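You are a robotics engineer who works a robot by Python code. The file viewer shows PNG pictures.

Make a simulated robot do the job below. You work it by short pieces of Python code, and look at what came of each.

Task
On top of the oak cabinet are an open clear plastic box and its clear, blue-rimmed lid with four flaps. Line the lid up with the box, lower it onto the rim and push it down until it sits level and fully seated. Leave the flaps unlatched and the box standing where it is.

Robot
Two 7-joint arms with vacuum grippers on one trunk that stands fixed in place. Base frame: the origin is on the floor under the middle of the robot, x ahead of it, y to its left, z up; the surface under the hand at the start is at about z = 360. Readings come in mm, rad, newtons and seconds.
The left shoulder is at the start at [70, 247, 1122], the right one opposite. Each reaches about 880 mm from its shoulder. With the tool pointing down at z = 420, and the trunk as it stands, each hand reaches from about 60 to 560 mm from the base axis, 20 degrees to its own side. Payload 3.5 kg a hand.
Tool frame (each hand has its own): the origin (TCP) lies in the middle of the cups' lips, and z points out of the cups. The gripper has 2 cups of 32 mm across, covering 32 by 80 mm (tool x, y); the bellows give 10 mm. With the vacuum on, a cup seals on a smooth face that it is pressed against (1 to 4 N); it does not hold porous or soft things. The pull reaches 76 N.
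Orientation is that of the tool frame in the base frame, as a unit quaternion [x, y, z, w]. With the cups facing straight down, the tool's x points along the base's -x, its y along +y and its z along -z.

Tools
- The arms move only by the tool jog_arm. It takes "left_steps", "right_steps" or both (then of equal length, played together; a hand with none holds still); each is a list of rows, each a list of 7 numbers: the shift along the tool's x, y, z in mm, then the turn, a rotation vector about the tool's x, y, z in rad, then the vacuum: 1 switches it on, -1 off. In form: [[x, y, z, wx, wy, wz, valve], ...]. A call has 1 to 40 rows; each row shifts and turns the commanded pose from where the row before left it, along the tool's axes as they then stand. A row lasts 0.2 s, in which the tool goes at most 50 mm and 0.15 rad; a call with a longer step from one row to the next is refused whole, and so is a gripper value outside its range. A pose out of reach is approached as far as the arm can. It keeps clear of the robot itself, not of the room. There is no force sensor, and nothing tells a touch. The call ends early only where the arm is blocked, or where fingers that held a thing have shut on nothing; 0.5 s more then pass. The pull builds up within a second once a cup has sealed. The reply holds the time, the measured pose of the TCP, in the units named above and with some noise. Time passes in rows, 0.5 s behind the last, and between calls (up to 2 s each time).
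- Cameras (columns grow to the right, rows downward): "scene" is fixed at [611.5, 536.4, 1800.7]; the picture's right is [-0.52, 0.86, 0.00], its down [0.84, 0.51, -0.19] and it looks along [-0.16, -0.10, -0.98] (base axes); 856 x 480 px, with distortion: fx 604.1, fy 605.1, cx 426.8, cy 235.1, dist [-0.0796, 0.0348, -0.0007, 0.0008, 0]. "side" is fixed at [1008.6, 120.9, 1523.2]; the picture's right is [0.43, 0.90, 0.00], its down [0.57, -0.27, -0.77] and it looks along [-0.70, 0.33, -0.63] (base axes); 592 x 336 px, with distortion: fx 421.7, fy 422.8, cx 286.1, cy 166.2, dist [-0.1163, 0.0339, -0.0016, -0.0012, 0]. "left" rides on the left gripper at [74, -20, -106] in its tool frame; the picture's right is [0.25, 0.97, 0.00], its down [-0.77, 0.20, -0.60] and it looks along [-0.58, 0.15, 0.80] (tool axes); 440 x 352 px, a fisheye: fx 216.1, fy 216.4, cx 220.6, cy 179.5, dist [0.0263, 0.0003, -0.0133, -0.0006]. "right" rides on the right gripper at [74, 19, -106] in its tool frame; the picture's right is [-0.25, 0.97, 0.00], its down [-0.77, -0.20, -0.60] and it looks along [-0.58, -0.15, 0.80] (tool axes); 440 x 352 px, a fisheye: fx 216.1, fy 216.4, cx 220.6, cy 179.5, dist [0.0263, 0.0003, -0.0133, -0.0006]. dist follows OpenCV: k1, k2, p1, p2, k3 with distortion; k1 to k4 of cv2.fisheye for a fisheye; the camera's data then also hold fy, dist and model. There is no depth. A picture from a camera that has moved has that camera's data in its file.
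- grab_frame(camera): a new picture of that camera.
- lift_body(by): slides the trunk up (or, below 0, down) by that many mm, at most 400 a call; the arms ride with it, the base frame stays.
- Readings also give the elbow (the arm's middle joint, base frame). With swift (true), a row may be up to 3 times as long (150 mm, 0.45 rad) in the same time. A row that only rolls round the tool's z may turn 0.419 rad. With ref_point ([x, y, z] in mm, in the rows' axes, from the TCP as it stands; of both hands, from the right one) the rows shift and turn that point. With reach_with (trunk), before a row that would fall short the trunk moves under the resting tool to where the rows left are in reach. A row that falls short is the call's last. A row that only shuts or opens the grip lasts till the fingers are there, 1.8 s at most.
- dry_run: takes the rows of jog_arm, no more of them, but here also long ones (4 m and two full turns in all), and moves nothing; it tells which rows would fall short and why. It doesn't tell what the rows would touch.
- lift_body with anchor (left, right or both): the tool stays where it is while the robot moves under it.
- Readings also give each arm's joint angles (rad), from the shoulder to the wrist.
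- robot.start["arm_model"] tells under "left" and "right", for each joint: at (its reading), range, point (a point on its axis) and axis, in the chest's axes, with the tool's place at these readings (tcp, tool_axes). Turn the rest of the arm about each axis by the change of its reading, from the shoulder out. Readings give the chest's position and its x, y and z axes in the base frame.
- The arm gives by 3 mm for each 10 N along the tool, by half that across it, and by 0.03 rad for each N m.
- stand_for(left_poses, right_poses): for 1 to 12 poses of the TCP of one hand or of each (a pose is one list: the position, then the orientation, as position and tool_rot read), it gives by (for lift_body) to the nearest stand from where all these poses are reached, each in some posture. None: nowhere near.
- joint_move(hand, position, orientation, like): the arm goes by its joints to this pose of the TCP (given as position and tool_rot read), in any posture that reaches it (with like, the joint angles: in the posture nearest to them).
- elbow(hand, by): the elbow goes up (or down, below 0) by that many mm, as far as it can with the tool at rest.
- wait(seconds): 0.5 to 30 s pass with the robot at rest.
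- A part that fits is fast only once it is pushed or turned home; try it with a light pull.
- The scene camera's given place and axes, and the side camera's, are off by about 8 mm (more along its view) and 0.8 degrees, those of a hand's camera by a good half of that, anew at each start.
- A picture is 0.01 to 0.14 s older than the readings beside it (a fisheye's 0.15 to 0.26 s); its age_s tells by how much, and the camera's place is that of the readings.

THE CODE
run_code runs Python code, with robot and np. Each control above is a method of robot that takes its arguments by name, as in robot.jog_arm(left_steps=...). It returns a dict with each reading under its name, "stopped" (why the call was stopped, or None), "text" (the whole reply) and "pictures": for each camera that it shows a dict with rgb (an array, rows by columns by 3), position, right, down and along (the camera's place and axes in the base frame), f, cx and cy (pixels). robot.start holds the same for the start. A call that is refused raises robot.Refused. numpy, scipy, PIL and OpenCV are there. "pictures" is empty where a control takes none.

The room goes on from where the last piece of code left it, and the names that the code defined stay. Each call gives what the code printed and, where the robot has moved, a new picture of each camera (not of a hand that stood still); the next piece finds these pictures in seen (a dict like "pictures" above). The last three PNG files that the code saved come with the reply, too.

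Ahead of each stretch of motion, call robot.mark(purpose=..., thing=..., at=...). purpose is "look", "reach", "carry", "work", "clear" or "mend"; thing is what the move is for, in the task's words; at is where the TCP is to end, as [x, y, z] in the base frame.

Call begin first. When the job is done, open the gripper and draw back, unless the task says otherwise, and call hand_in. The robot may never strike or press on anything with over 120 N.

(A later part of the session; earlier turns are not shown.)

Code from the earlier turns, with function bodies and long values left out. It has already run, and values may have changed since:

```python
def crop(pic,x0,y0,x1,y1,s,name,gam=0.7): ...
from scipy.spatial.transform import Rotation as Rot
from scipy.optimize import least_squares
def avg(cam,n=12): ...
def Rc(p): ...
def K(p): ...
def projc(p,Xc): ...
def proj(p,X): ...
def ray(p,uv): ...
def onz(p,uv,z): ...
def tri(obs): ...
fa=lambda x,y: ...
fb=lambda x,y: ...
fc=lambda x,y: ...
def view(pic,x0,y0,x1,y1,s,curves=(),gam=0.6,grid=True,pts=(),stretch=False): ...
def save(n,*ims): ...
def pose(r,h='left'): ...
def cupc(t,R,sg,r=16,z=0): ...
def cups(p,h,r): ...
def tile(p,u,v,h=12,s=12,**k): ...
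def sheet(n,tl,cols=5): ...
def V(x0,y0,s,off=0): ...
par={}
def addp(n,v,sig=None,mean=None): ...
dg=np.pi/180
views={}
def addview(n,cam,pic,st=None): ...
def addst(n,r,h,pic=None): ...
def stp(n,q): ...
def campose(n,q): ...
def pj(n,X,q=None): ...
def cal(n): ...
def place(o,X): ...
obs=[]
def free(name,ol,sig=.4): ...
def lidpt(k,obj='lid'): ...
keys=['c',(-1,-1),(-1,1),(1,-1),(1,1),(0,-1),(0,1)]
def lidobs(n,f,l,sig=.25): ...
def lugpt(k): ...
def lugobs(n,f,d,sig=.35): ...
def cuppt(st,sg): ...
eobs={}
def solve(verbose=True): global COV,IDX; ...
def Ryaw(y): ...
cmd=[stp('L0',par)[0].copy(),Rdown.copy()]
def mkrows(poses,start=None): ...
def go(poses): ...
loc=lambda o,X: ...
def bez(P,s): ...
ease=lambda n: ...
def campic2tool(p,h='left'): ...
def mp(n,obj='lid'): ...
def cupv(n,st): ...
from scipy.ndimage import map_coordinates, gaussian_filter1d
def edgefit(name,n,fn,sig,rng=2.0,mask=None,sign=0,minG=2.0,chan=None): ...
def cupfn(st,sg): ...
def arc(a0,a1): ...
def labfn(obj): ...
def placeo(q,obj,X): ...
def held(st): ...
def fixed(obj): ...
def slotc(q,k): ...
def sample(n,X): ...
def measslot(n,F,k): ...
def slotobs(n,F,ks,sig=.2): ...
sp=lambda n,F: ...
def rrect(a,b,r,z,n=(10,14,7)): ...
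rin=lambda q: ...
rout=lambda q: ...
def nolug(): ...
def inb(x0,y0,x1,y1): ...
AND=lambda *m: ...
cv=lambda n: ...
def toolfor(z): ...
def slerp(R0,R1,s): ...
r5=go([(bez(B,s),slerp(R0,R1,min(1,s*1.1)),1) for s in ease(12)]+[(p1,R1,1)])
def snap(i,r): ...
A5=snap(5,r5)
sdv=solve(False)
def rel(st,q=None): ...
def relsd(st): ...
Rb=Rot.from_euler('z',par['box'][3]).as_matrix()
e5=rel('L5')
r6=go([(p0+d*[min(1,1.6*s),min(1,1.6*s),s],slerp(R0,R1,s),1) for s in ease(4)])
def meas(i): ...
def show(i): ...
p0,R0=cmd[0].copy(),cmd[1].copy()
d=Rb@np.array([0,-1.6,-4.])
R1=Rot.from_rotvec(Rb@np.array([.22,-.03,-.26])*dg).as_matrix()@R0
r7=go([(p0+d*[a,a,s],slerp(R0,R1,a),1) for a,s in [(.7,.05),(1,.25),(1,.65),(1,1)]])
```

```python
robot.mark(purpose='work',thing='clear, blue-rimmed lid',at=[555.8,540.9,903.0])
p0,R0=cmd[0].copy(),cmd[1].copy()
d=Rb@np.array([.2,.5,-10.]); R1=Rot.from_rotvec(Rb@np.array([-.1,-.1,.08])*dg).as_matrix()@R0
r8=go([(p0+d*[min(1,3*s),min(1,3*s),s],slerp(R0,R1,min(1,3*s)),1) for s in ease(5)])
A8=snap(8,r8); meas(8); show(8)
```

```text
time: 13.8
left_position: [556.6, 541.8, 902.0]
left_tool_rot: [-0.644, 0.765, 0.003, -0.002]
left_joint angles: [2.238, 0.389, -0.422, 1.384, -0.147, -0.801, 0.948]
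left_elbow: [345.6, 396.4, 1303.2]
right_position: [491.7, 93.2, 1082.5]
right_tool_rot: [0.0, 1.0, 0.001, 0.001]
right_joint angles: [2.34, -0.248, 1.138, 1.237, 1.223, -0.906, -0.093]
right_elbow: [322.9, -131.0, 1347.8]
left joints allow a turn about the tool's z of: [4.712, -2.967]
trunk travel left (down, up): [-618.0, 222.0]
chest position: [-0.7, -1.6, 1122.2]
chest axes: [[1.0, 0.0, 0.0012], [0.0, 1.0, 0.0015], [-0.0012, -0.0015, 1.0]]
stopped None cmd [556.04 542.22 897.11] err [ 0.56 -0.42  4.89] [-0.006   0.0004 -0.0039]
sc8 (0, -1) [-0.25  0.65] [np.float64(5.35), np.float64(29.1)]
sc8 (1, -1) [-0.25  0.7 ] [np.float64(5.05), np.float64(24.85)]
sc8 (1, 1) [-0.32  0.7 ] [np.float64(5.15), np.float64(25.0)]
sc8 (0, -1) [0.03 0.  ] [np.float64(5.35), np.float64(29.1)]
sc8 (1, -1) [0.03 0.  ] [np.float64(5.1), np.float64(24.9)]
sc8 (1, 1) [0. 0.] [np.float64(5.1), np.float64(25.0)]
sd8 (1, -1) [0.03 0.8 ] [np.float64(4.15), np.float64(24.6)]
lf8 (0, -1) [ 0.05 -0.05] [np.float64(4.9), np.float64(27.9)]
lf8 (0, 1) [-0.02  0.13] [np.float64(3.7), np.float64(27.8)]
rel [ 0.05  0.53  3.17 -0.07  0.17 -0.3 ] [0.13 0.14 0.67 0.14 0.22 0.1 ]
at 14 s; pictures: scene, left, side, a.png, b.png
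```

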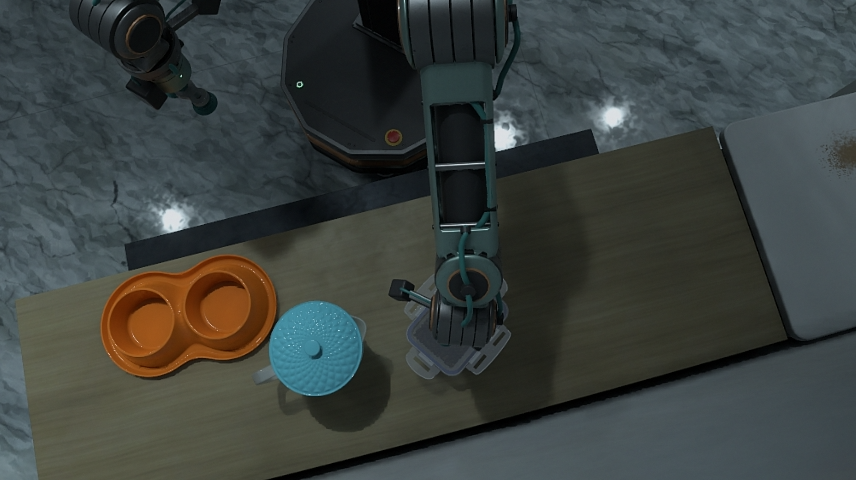

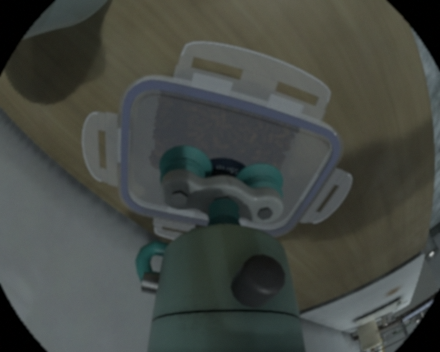

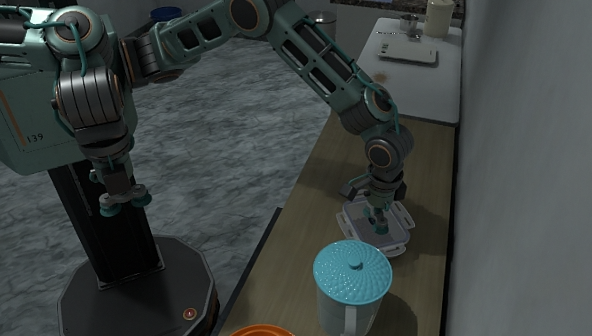

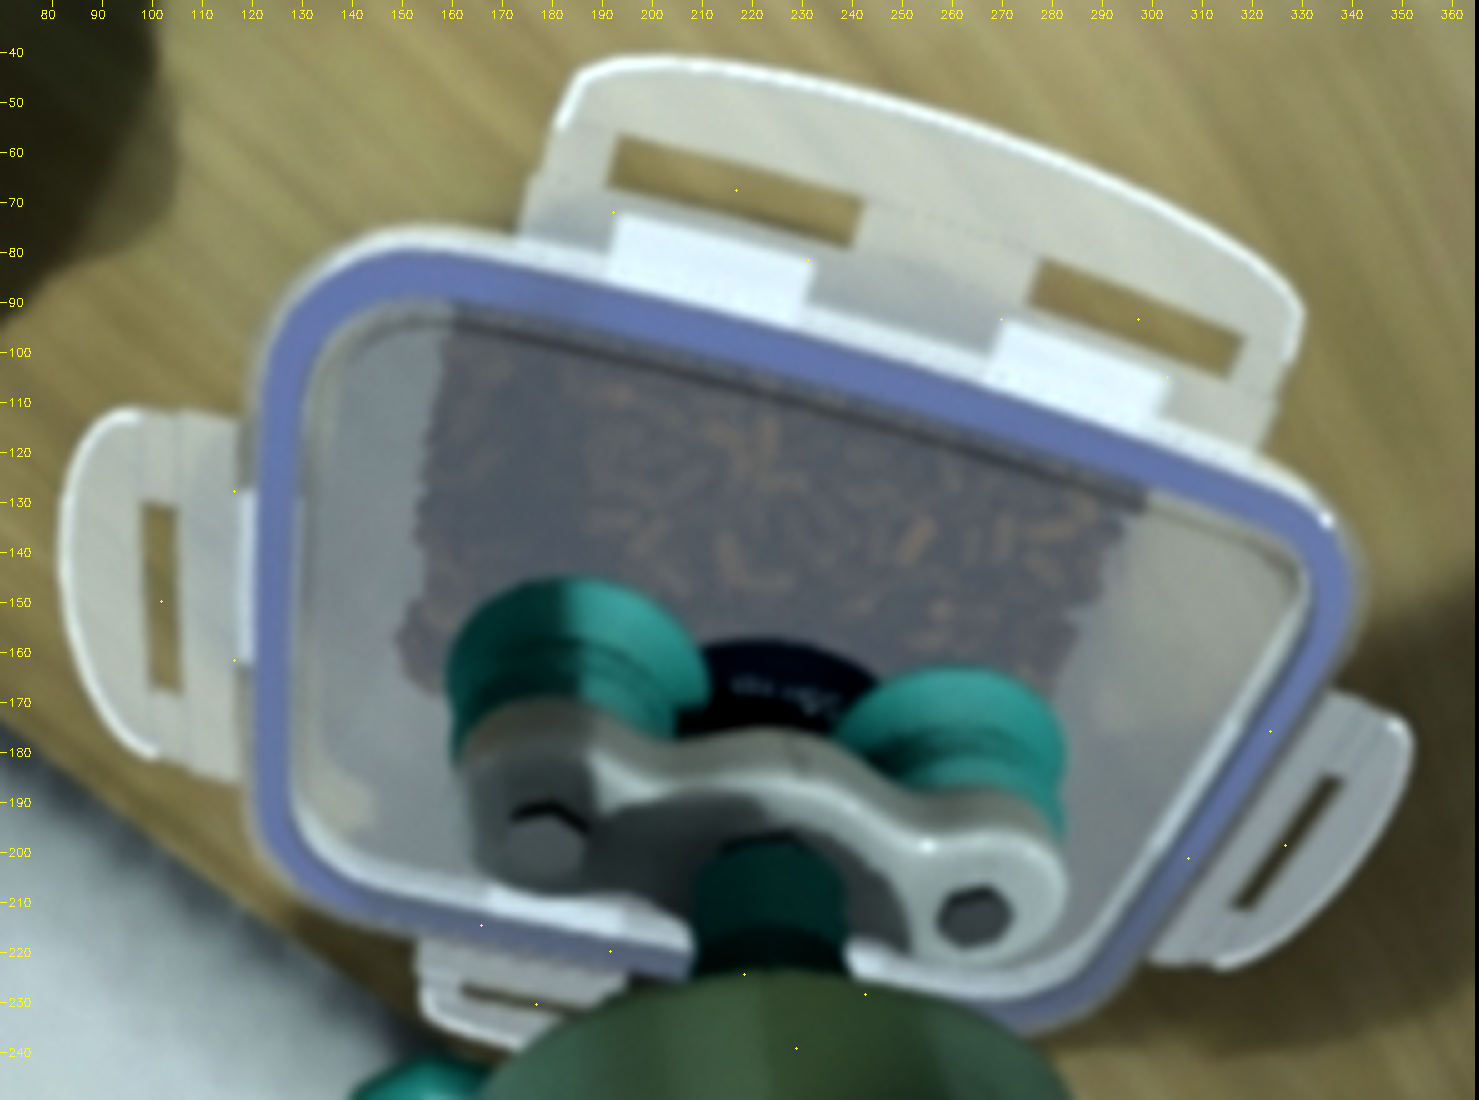

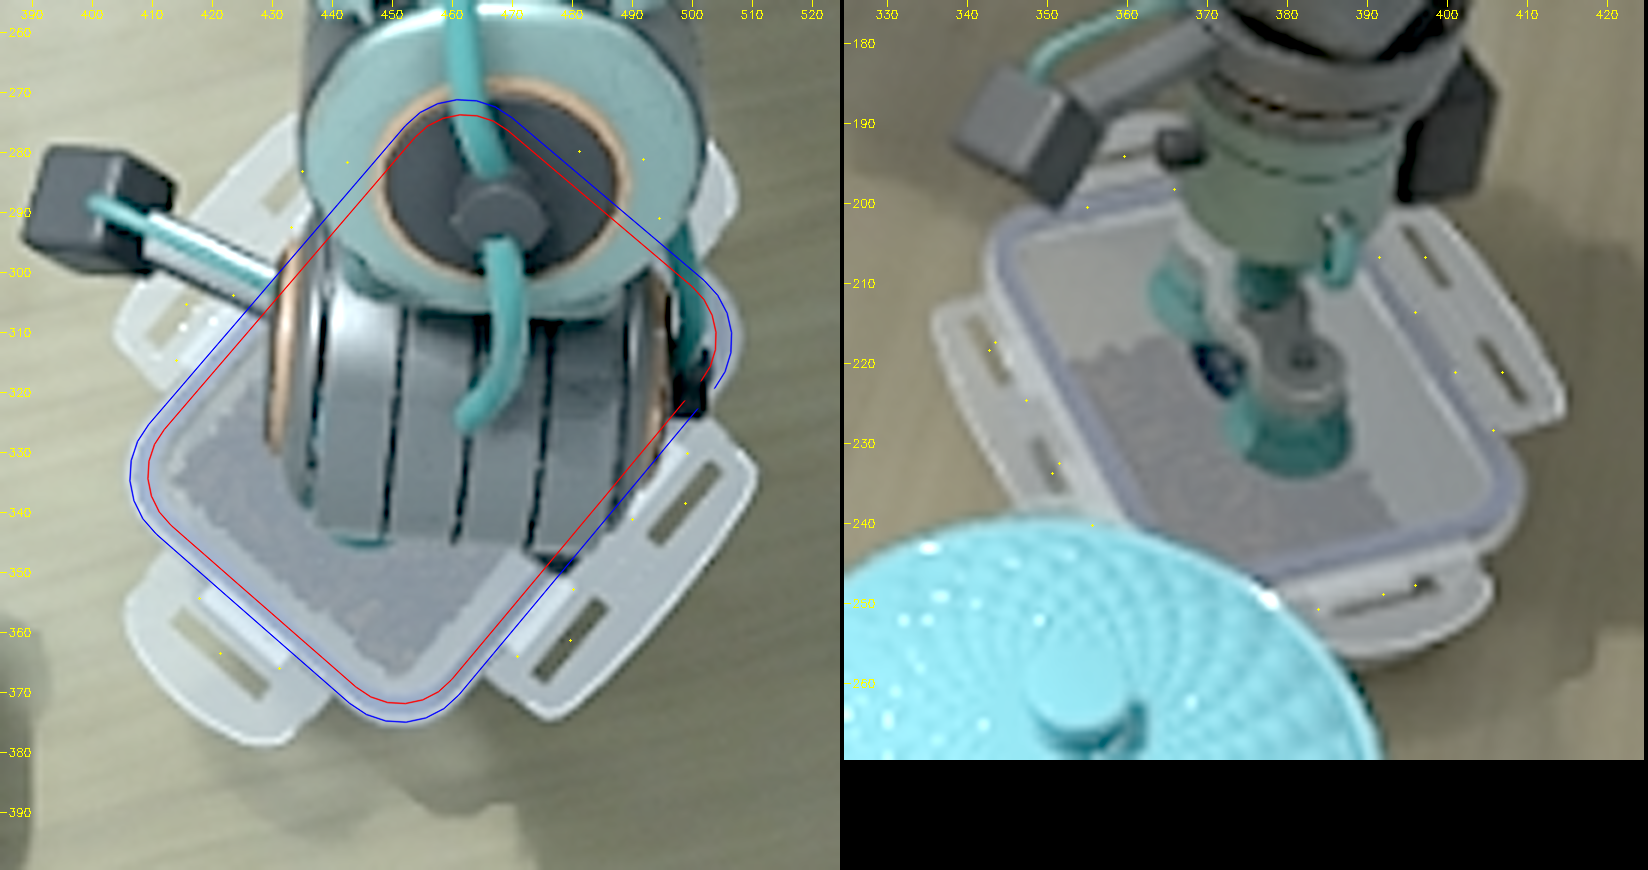

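```python
p0,R0=cmd[0].copy(),cmd[1].copy()
r9=go([(p0+[0,0,-9.5*s],R0,1) for s in ease(4)])
A9=snap(9,r9); meas(9); show(9)
def flow(a,b,boxes):
    out=[]
    for x0,y0,x1,y1 in boxes:
        A=views[a]['pic']['rgbf'].mean(2); Bm=views[b]['pic']['rgbf'].mean(2)
        yy,xx=np.mgrid[y0:y1,x0:x1]; T=A[y0:y1,x0:x1].ravel()
        def f(p):
            W=map_coordinates(Bm,[yy+p[1],xx+p[0]],order=3).ravel(); M=np.c_[W,np.ones_like(W)]
            return M@np.linalg.lstsq(M,T,rcond=None)[0]-T
        out.append(least_squares(f,[0.01,0.01],diff_step=None).x.round(2).tolist())
    return out
BX=[(185,110,230,140),(240,125,285,155),(188,71,200,79),(296,103,308,112),(95,125,110,140),(168,188,192,205)]
print(flow('lf7','lf8',BX)); print(flow('lf8','lf9',BX))
```

```text
time: 14.8
left_position: [555.9, 540.3, 902.0]
left_tool_rot: [-0.644, 0.765, 0.003, 0.001]
left_joint angles: [2.229, 0.393, -0.419, 1.377, -0.145, -0.798, 0.948]
left_elbow: [345.4, 399.0, 1297.6]
right_position: [491.1, 91.7, 1083.4]
right_tool_rot: [-0.001, 1.0, 0.002, 0.0]
right_joint angles: [2.34, -0.248, 1.138, 1.237, 1.223, -0.906, -0.091]
right_elbow: [322.9, -131.0, 1347.8]
left joints allow a turn about the tool's z of: [4.712, -2.793]
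trunk travel left (down, up): [-618.0, 222.0]
chest position: [-1.9, -3.9, 1122.2]
chest axes: [[1.0, 0.0, 0.0025], [0.0, 1.0, 0.0029], [-0.0025, -0.0029, 1.0]]
stopped None cmd [556.04 542.22 887.61] err [-0.14 -1.92 14.39] [-0.0022 -0.0041 -0.0039]
sc9 (0, -1) [0.7  0.33] [np.float64(5.5), np.float64(29.05)]
sc9 (1, -1) [0.8  0.45] [np.float64(5.15), np.float64(24.85)]
sc9 (1, 1) [0.78 0.5 ] [np.float64(5.1), np.float64(24.9)]
sc9 (0, -1) [-0.05 -0.05] [np.float64(5.5), np.float64(29.1)]
sc9 (1, -1) [0.03 0.05] [np.float64(5.1), np.float64(24.85)]
sc9 (1, 1) [0.05 0.05] [np.float64(5.1), np.float64(24.9)]
sd9 (1, -1) [0.9  0.88] [np.float64(4.25), np.float64(25.3)]
lf9 (0, -1) [ 0.88 -0.72] [np.float64(5.05), np.float64(28.1)]
lf9 (0, 1) [0.9  1.65] [np.float64(4.05), np.float64(28.05)]
rel [ 0.07  0.49  2.63 -0.28 -0.14 -0.31] [0.13 0.12 0.68 0.14 0.22 0.11]
[[-0.39, 2.01], [0.61, 2.45], [-1.56, 1.71], [1.9, 3.01], [-0.07, 0.05], [0.21, 0.33]]
[[-0.09, 0.68], [0.42, 0.84], [-0.25, 0.35], [0.88, 0.78], [-1.0, 0.99], [0.14, 1.67]]
at 15 s; pictures: scene, side, a.png, b.png
```

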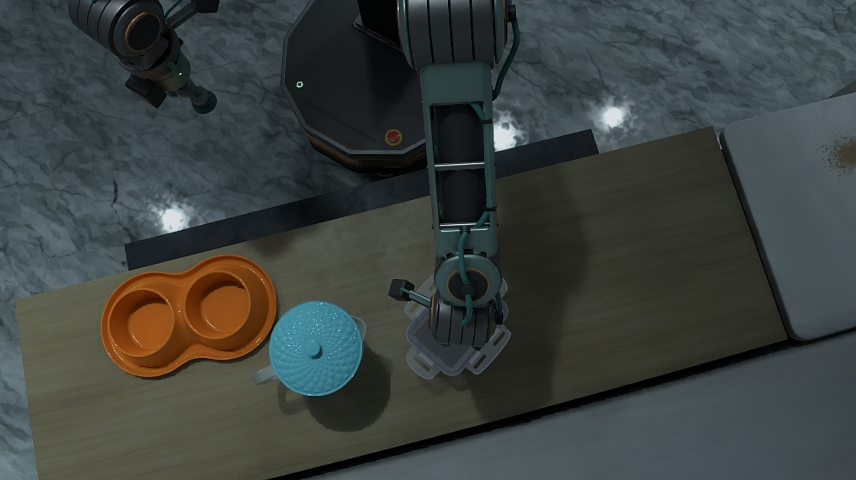

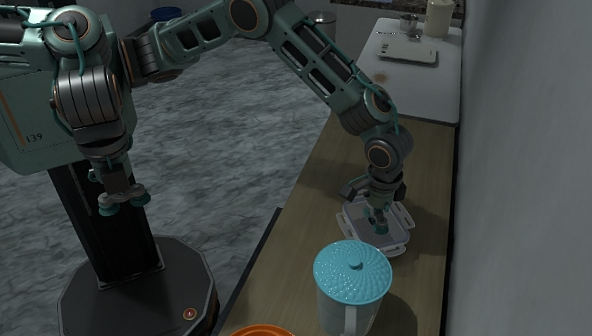

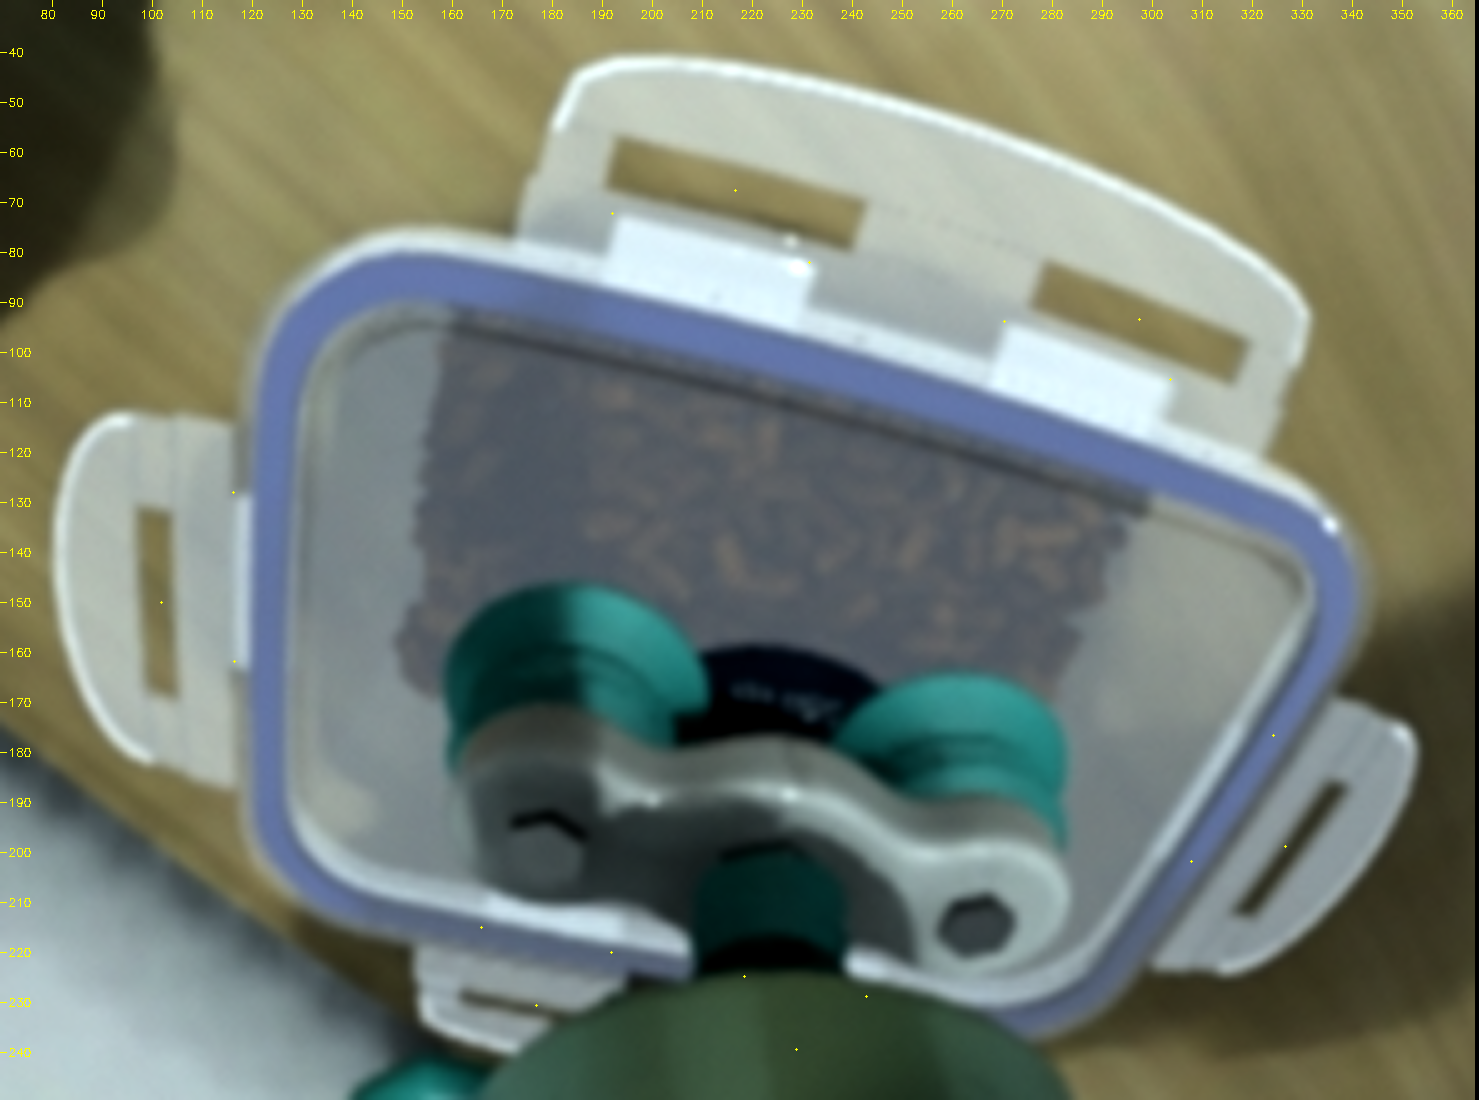

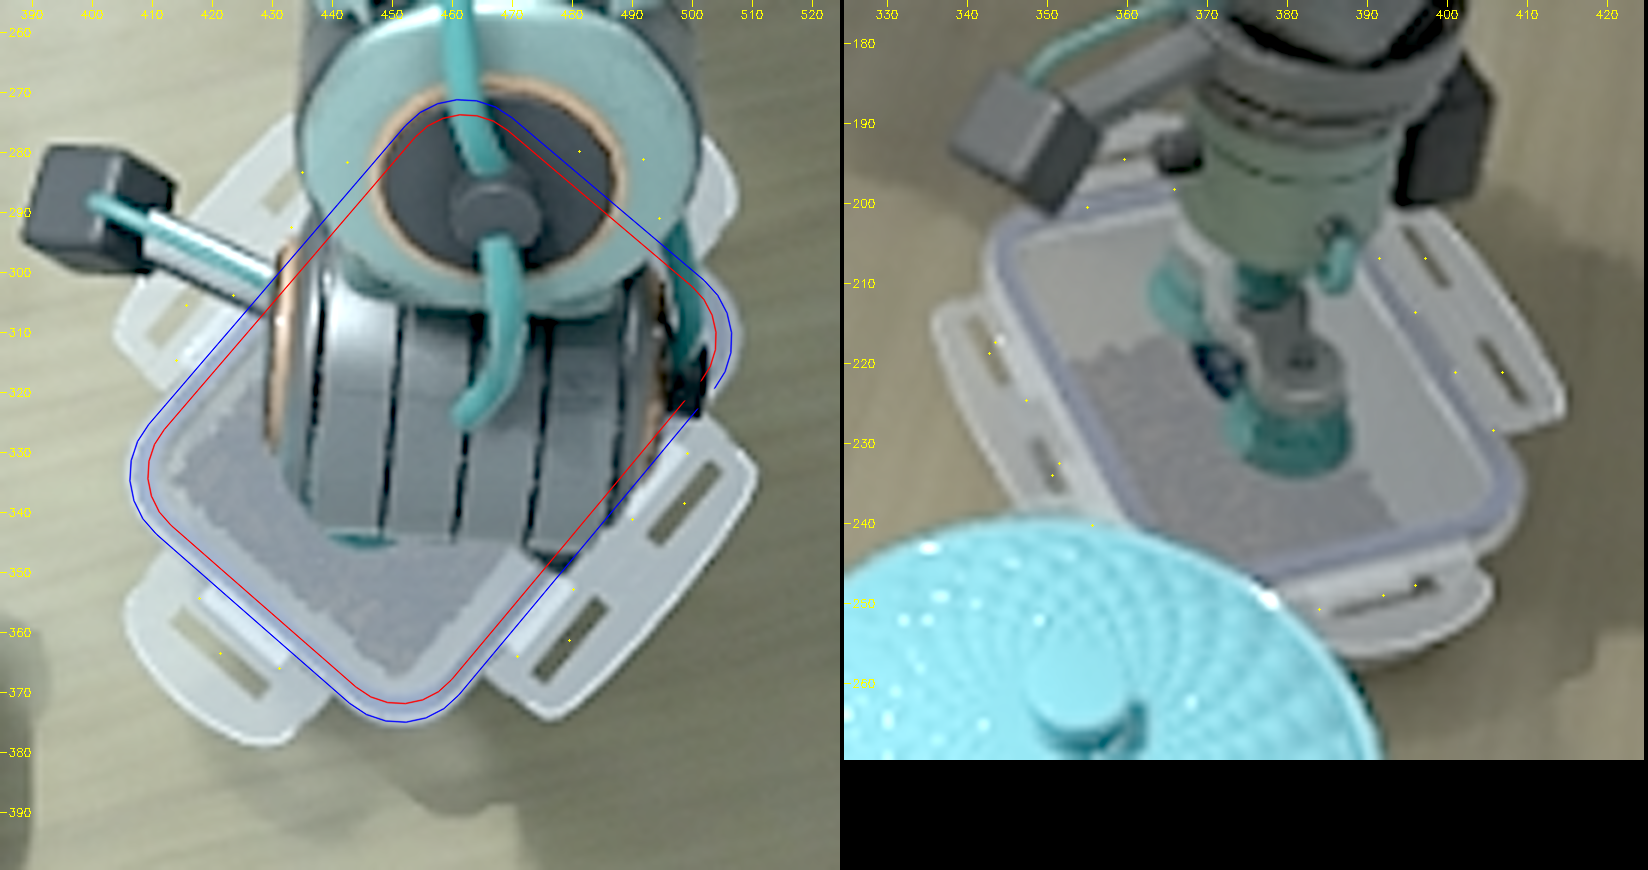

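```python
obs[:]=[o for o in obs if not o[0].endswith('9')]
addp('bo',[51,69,19,1],[4,4,4,4]); addp('bi',[45,63,14,1],[4,4,4,4])
blue=np.array([-.6,-.4,1.])
def notgrip(uv,nr): return ~((uv[:,0]>152)&(uv[:,0]<292)&(uv[:,1]>170))
for it in range(3):
    for n,F,m in [('sc0',fixed('lid'),None),('sd0',fixed('lid'),None),('lf1',fixed('lid'),None),('lf2',fixed('lid'),notgrip),('lf4',held('L4'),lambda uv,nr:~((uv[:,0]>200)&(uv[:,0]<280)&(uv[:,1]>200)))]:
        rg=3.5 if n in('lf2','lf4') else 1.5
        edgefit('bo'+n,n,lambda q,F=F:F(q,rrect(*q['bo'])),1.,rg,m,sign=-1,chan=blue,minG=.5)
        edgefit('bi'+n,n,lambda q,F=F:F(q,rrect(*q['bi'])),1.,rg,m,sign=1,chan=blue,minG=.5)
    sdv=solve(False)
for k in ['bo','bi','rin','rout','slot','lug','lid','box']: print(k,par[k].round(2),sdv[k].round(2))
print(rel('L8').round(2))
print('side flow 8->9',flow('sd8','sd9',[(394,200,417,229),(335,211,350,232),(381,245,406,259)]),'7->8',flow('sd7','sd8',[(394,200,417,229),(335,211,350,232),(381,245,406,259)]))
for k in [k for k in eobs if k[:2] in('bo','bi')]: del eobs[k]
```

```text
bo [49.93 67.94 17.79  0.43] [0.12 0.17 0.49 0.25]
bi [44.79 62.72 15.02 -0.11] [0.12 0.16 0.46 0.25]
rin [46.62 64.58 16.6   3.09] [0.1  0.12 0.36 0.39]
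rout [50.71 68.64 19.13 -3.49] [0.15 0.19 0.48 1.38]
slot [62.57 22.01 80.65  0.51] [0.09 0.05 0.12 0.18]
lug [55.87 11.32 32.91 73.47 13.04 -5.  ] [0.13 0.15 0.16 0.2  0.17 0.01]
lid [444.79 748.44 848.19   0.75] [0.41 0.43 0.72 0.  ]
box [554.67 541.43 899.71   1.4 ] [0.32 0.31 0.7  0.  ]
[ 0.06  0.54  3.12 -0.09  0.08 -0.31]
side flow 8->9 [[0.06, 0.14], [-0.07, -0.06], [-0.02, 0.01]] 7->8 [[-0.38, 0.53], [-0.11, 0.45], [-0.11, 0.17]]
at 15 s; pictures: none, as the robot has not moved
```

```python
robot.mark(purpose='work',thing='clear, blue-rimmed lid',at=[555.8,541.0,905.5])
p0,R0=cmd[0].copy(),cmd[1].copy()
r10=go([(p0+[0,0,(905.6-p0[2])*s],R0,1) for s in ease(6)])
A10=snap(10,r10); meas(10); show(10)
print('hand',flow('lf8','lf10',BX))
print('side lid',flow('sd8','sd10',[(394,200,417,229),(335,211,350,232),(381,245,406,259)]),'pellets',flow('sd8','sd10',[(352,215,367,225),(385,234,396,242)]))
```

```text
time: 16.5
left_position: [557.9, 541.9, 905.6]
left_tool_rot: [-0.645, 0.764, 0.004, -0.003]
left_joint angles: [2.244, 0.389, -0.422, 1.384, -0.141, -0.808, 0.946]
left_elbow: [341.3, 396.2, 1299.6]
right_position: [492.8, 95.5, 1081.7]
right_tool_rot: [0.0, 1.0, 0.0, -0.001]
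right_joint angles: [2.342, -0.248, 1.138, 1.236, 1.223, -0.908, -0.093]
right_elbow: [321.8, -132.5, 1353.3]
left joints allow a turn about the tool's z of: [4.712, -2.967]
trunk travel left (down, up): [-618.0, 222.0]
chest position: [-0.0, -0.6, 1122.1]
chest axes: [[1.0, 0.0, -0.0003], [0.0, 1.0, -0.0001], [0.0003, 0.0001, 1.0]]
stopped None cmd [556.04 542.22 905.6 ] err [ 1.86 -0.32  0.  ] [-0.0058  0.0033 -0.0011]
sc10 (0, -1) [-0.27  0.28] [np.float64(5.65), np.float64(29.0)]
sc10 (1, -1) [0.05 0.35] [np.float64(5.2), np.float64(24.9)]
sc10 (1, 1) [-0.05  0.55] [np.float64(5.3), np.float64(24.8)]
sc10 (0, -1) [-0.15 -0.07] [np.float64(5.6), np.float64(29.0)]
sc10 (1, -1) [ 0.13 -0.02] [np.float64(5.2), np.float64(24.9)]
sc10 (1, 1) [0.03 0.13] [np.float64(5.3), np.float64(24.8)]
sd10 (1, -1) [1.53 2.15] [np.float64(4.05), np.float64(24.45)]
lf10 (0, -1) [ 2.08 -1.6 ] [np.float64(5.3), np.float64(28.4)]
lf10 (0, 1) [2.05 3.18] [np.float64(3.8), np.float64(28.4)]
rel [ 1.6  -0.47  6.87  0.09  0.1  -0.18] [0.13 0.13 0.82 0.14 0.21 0.09]
hand [[-0.81, 1.49], [-0.1, 1.71], [-0.61, 0.88], [1.72, 1.65], [-2.3, 2.29], [-0.49, 3.86]]
side lid [[1.45, -1.07], [1.03, -1.48], [0.16, -0.78]] pellets [[0.99, -1.32], [1.11, -1.39]]
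at 16 s; pictures: scene, left, side, a.png, b.png
```

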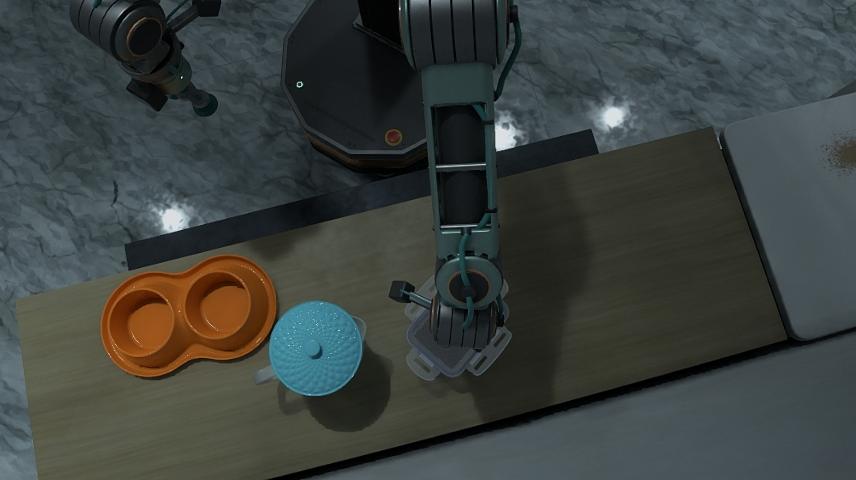

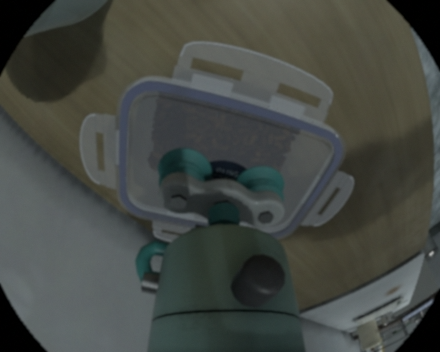

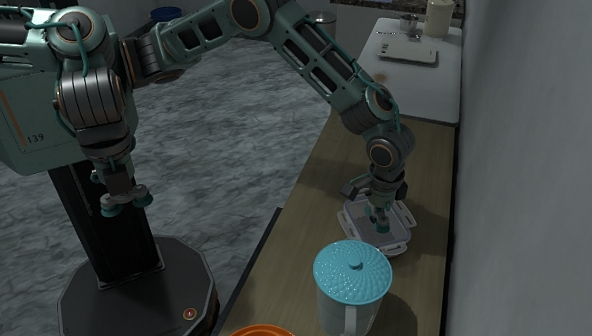

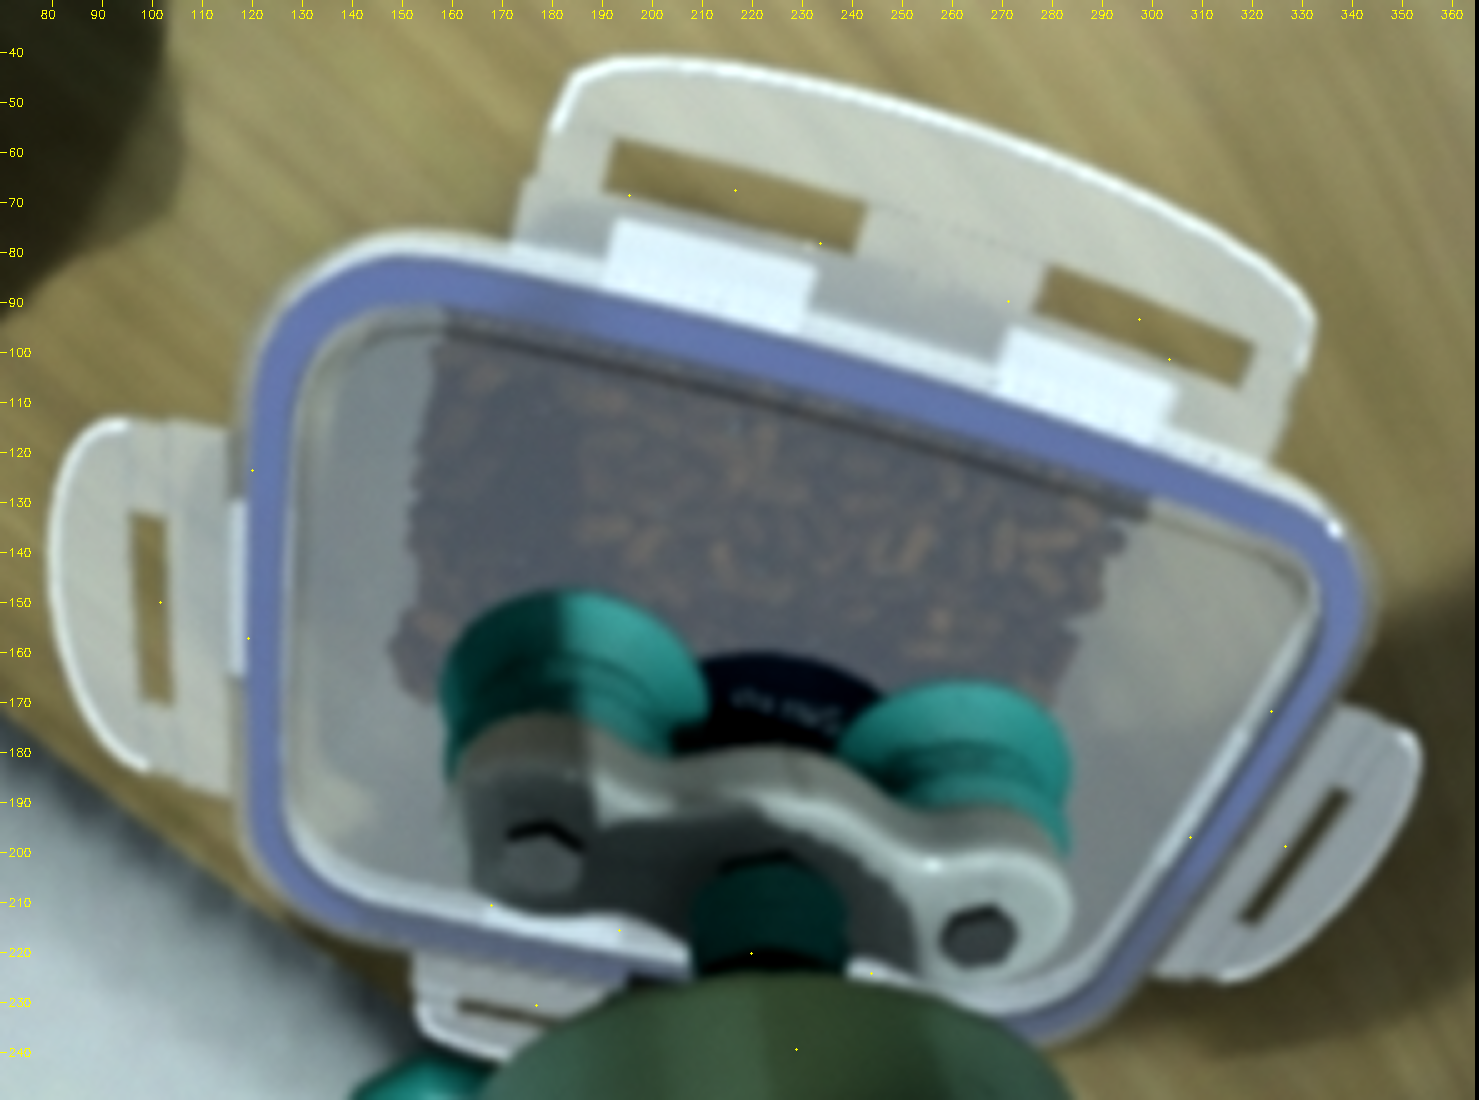

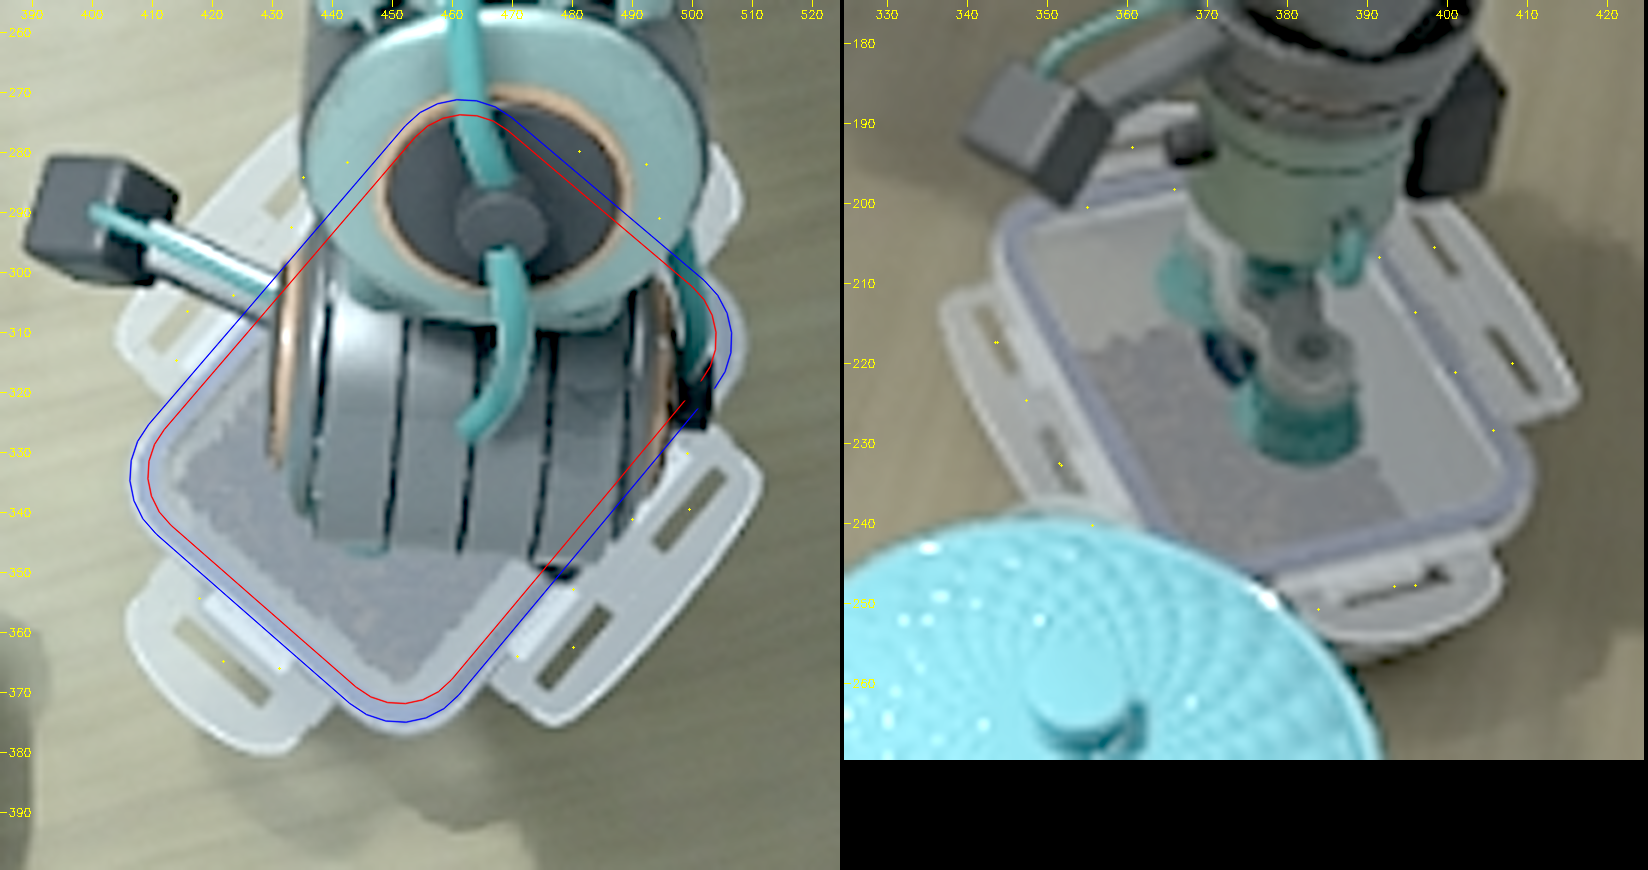

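```python
obs[:]=[o for o in obs if not o[0].endswith('10')]
robot.mark(purpose='work',thing='clear, blue-rimmed lid',at=[555.6,541.4,900.0])
p0,R0=cmd[0].copy(),cmd[1].copy(); p1=np.array([555.5,541.6,896.8])
r11=go([(p0+(p1-p0)*s,R0,1) for s in ease(4)])
if pose(r11)[0][2]-p1[2]>1.0:
    p2=np.array([505.,545.,1075.])
    robot.mark(purpose='clear',thing='clear, blue-rimmed lid',at=p2.tolist())
    B=[p1,p1+[0,0,110],p2]
    r12=go([(p1,R0,-1)]*5+[(bez(B,s),R0,-1) for s in ease(10)])
    A12=snap(12,r12)
    save('a.png',view(A12['left'],90,40,330,220,5,stretch=True,gam=1.))
    save('b.png',view(A12['scene'],385,255,525,400,6,cv('sc12'),stretch=True),view(A12['side'],325,175,425,270,8,stretch=True))
```

```text
time: 17.5
left_position: [554.9, 541.1, 901.0]
left_tool_rot: [-0.644, 0.765, 0.002, -0.002]
left_joint angles: [2.236, 0.391, -0.417, 1.386, -0.141, -0.794, 0.946]
left_elbow: [341.4, 395.0, 1301.2]
right_position: [491.9, 92.6, 1082.7]
right_tool_rot: [0.0, 1.0, 0.0, -0.001]
right_joint angles: [2.342, -0.248, 1.138, 1.237, 1.223, -0.908, -0.093]
right_elbow: [323.1, -134.9, 1352.7]
left joints allow a turn about the tool's z of: [4.712, -2.967]
trunk travel left (down, up): [-618.0, 222.0]
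chest position: [-1.1, -1.0, 1122.7]
chest axes: [[1.0, 0.0001, 0.0007], [-0.0001, 1.0, 0.0007], [-0.0007, -0.0007, 1.0]]
stopped None cmd [555.5 541.6 896.8] err [-0.6 -0.5  4.2] [-0.0076 -0.0008 -0.0039]
time: 21.4
left_position: [506.1, 544.3, 1073.1]
left_tool_rot: [-0.644, 0.765, 0.002, -0.002]
left_joint angles: [2.621, 0.288, -0.572, 1.503, -0.113, -1.052, 0.869]
left_elbow: [262.8, 363.7, 1403.3]
right_position: [493.2, 94.7, 1082.6]
right_tool_rot: [0.0, 1.0, 0.0, -0.001]
right_joint angles: [2.342, -0.248, 1.138, 1.236, 1.223, -0.908, -0.093]
right_elbow: [321.5, -131.6, 1347.3]
left joints allow a turn about the tool's z of: [4.538, -2.967]
trunk travel left (down, up): [-618.0, 222.0]
chest position: [-0.7, -0.3, 1122.2]
chest axes: [[1.0, 0.0, -0.0002], [0.0, 1.0, -0.0002], [0.0002, 0.0002, 1.0]]
stopped None cmd [ 505.  545. 1075.] err [ 1.1 -0.7 -1.9] [-0.0076 -0.0008 -0.0039]
at 21 s; pictures: scene, left, side, a.png, b.png
```

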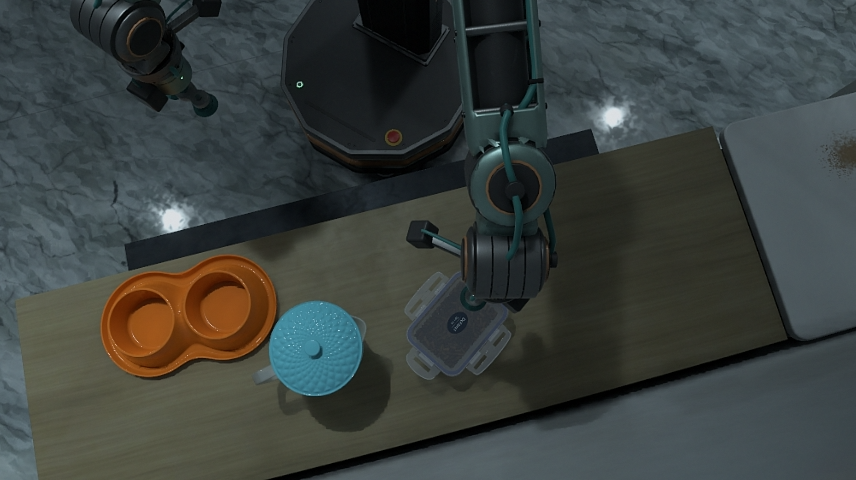

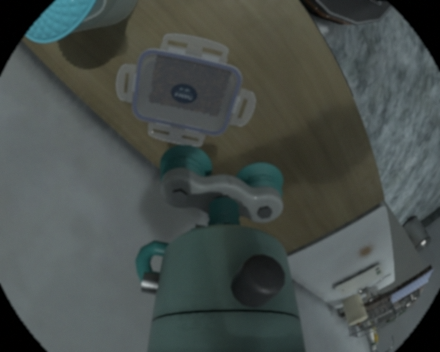

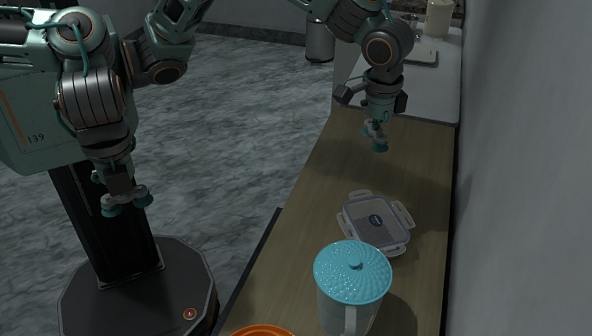

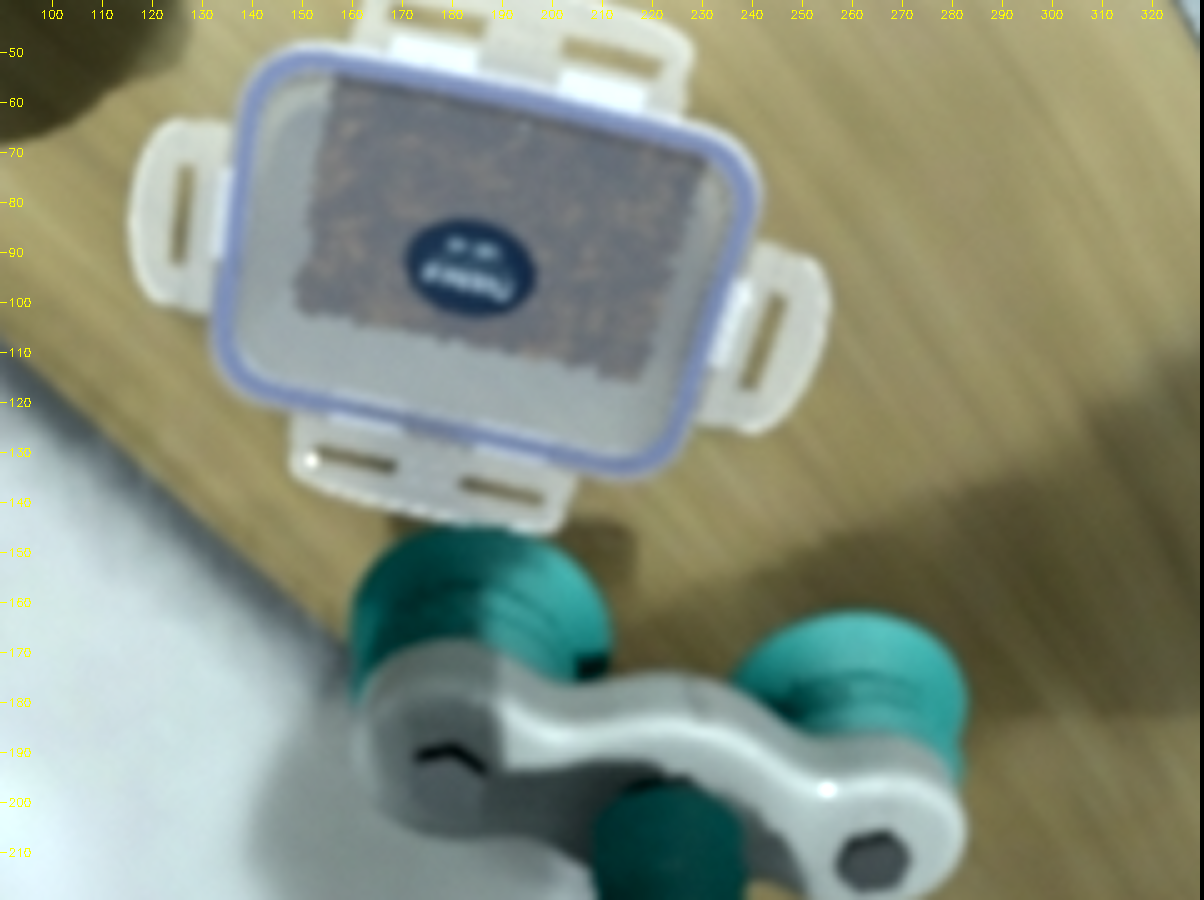

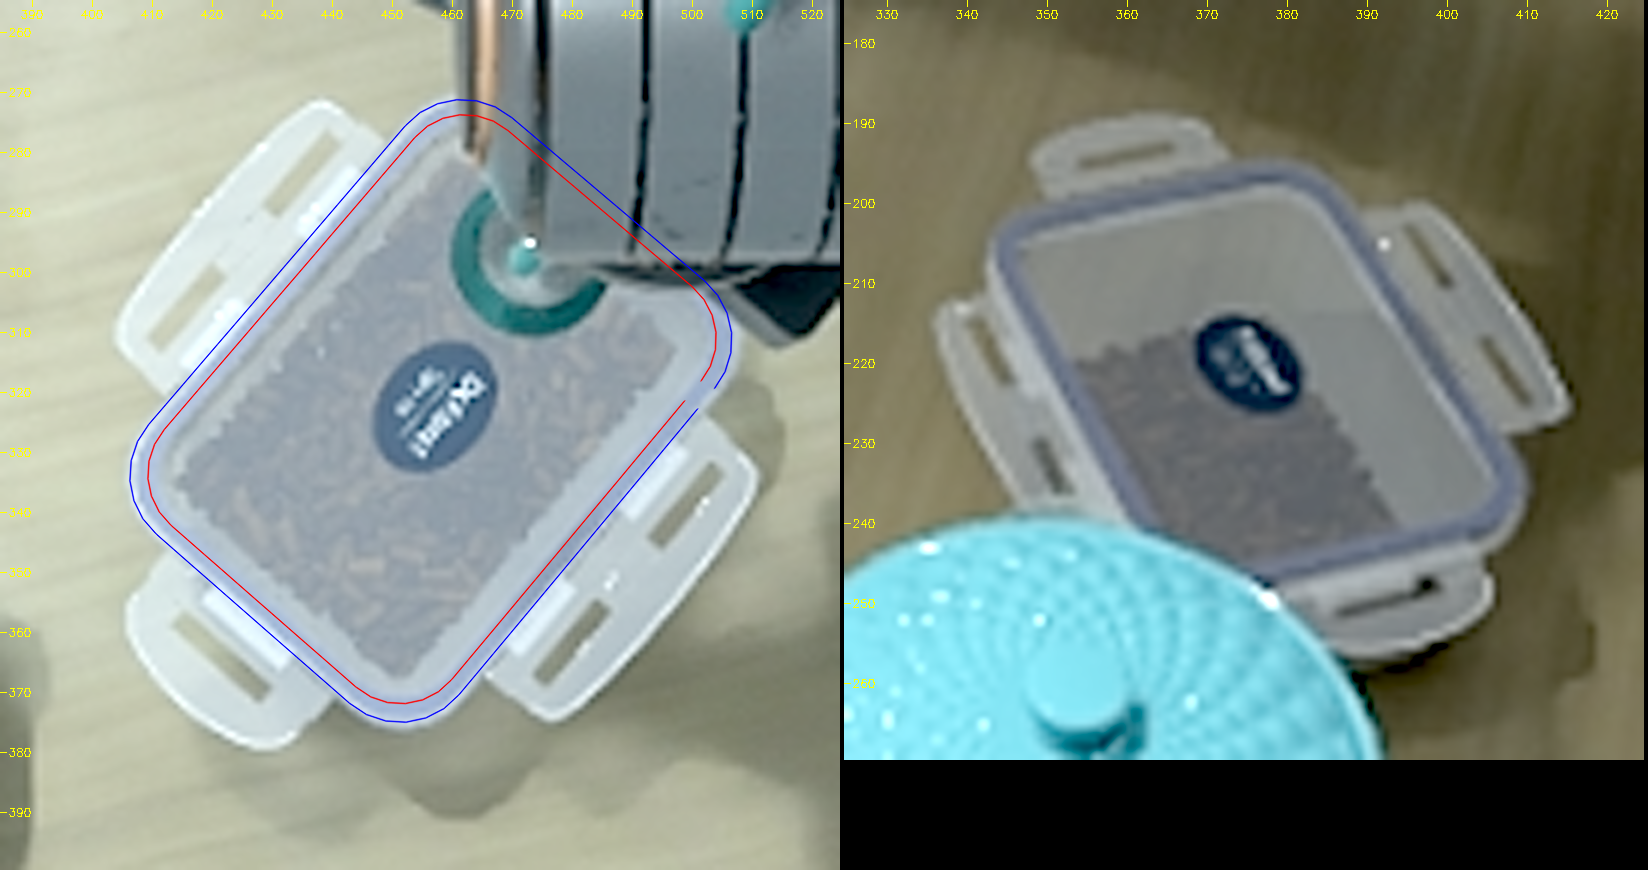

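```python
addp('fin',[*(par['box'][:3]+[0,0,3.1]),par['box'][3],0,0])
F=fixed('fin')
for it in range(2):
    slotobs('sc12',F,[(-1,-1),(-1,1),(1,-1),(1,1),(0,-1)],.15); slotobs('sd12',F,[(-1,1),(1,-1),(1,1),(0,1),(-1,-1)],.25); slotobs('lf12',F,keys[1:],.25)
    for n in ['sc12','sd12','lf12']: edgefit('lab'+n,n,labfn('fin'),.5,1.5,sign=1)
    sdv=solve(False)
print(loc(par['box'],par['fin'][:3]).round(2),((par['fin'][3]-par['box'][3])/dg).round(2),(par['fin'][4:]/dg).round(2),sdv['fin'].round(4),'rim',par['rin'][3])
```

```text
sc12 (-1, -1) [0.35 0.38] [np.float64(5.55), np.float64(25.2)]
sc12 (-1, 1) [0.53 0.3 ] [np.float64(5.75), np.float64(25.15)]
sc12 (1, -1) [ 0.65 -0.1 ] [np.float64(5.2), np.float64(24.8)]
sc12 (1, 1) [ 0.8  -0.02] [np.float64(4.95), np.float64(24.9)]
sc12 (0, -1) [0.33 0.28] [np.float64(5.5), np.float64(29.0)]
sd12 (-1, 1) [0.55 1.45] [np.float64(5.4), np.float64(26.35)]
sd12 (1, -1) [ 0.78 -0.05] [np.float64(3.85), np.float64(25.45)]
sd12 (1, 1) [0.83 0.55] [np.float64(5.0), np.float64(25.55)]
sd12 (0, 1) [0.78 0.63] [np.float64(5.9), np.float64(28.75)]
sd12 (-1, -1) [ 0.1  -1.15] [np.float64(4.8), np.float64(27.9)]
lf12 (-1, -1) [-0.65  0.3 ] [np.float64(5.65), np.float64(24.4)]
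lf12 (-1, 1) [-0.4   0.13] [np.float64(5.65), np.float64(24.75)]
lf12 (1, -1) [-1.02  0.05] [np.float64(4.4), np.float64(23.45)]
lf12 (1, 1) [-1.05 -0.52] [np.float64(4.85), np.float64(24.45)]
lf12 (0, -1) [-1.07 -0.1 ] [np.float64(4.35), np.float64(28.05)]
lf12 (0, 1) [-0.47 -0.37] [np.float64(5.35), np.float64(28.45)]
sc12 (-1, -1) [-0.1   0.05] [np.float64(5.6), np.float64(25.2)]
sc12 (-1, 1) [-0.07 -0.05] [np.float64(5.7), np.float64(25.1)]
sc12 (1, -1) [ 0.08 -0.05] [np.float64(5.15), np.float64(24.8)]
sc12 (1, 1) [0.13 0.  ] [np.float64(5.0), np.float64(24.85)]
sc12 (0, -1) [0.  0.1] [np.float64(5.5), np.float64(29.0)]
sd12 (-1, 1) [0.   1.15] [np.float64(5.3), np.float64(26.2)]
sd12 (1, -1) [0.15 0.13] [np.float64(3.8), np.float64(25.0)]
sd12 (1, 1) [-0.2  0.2] [np.float64(4.5), np.float64(25.35)]
sd12 (0, 1) [-0.25  0.08] [np.float64(5.9), np.float64(28.7)]
sd12 (-1, -1) [-0.27 -1.25] [np.float64(4.7), np.float64(27.75)]
lf12 (-1, -1) [0.13 0.05] [np.float64(5.7), np.float64(24.45)]
lf12 (-1, 1) [0.13 0.08] [np.float64(5.8), np.float64(24.8)]
lf12 (1, -1) [-0.07  0.28] [np.float64(4.55), np.float64(23.6)]
lf12 (1, 1) [-0.2  -0.17] [np.float64(4.8), np.float64(24.5)]
lf12 (0, -1) [ 0.1  -0.37] [np.float64(4.5), np.float64(28.35)]
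lf12 (0, 1) [-0.05 -0.15] [np.float64(5.2), np.float64(28.55)]
[[0.56 0.14 3.1 ]] -0.16 [ 0.21 -0.11] [0.3088 0.3056 0.6711 0.0018 0.0063 0.0059] rim 2.9919068852152115
at 21 s; pictures: none, as the robot has not moved
```

Request:
hand_in()

```text
Handed in.
```

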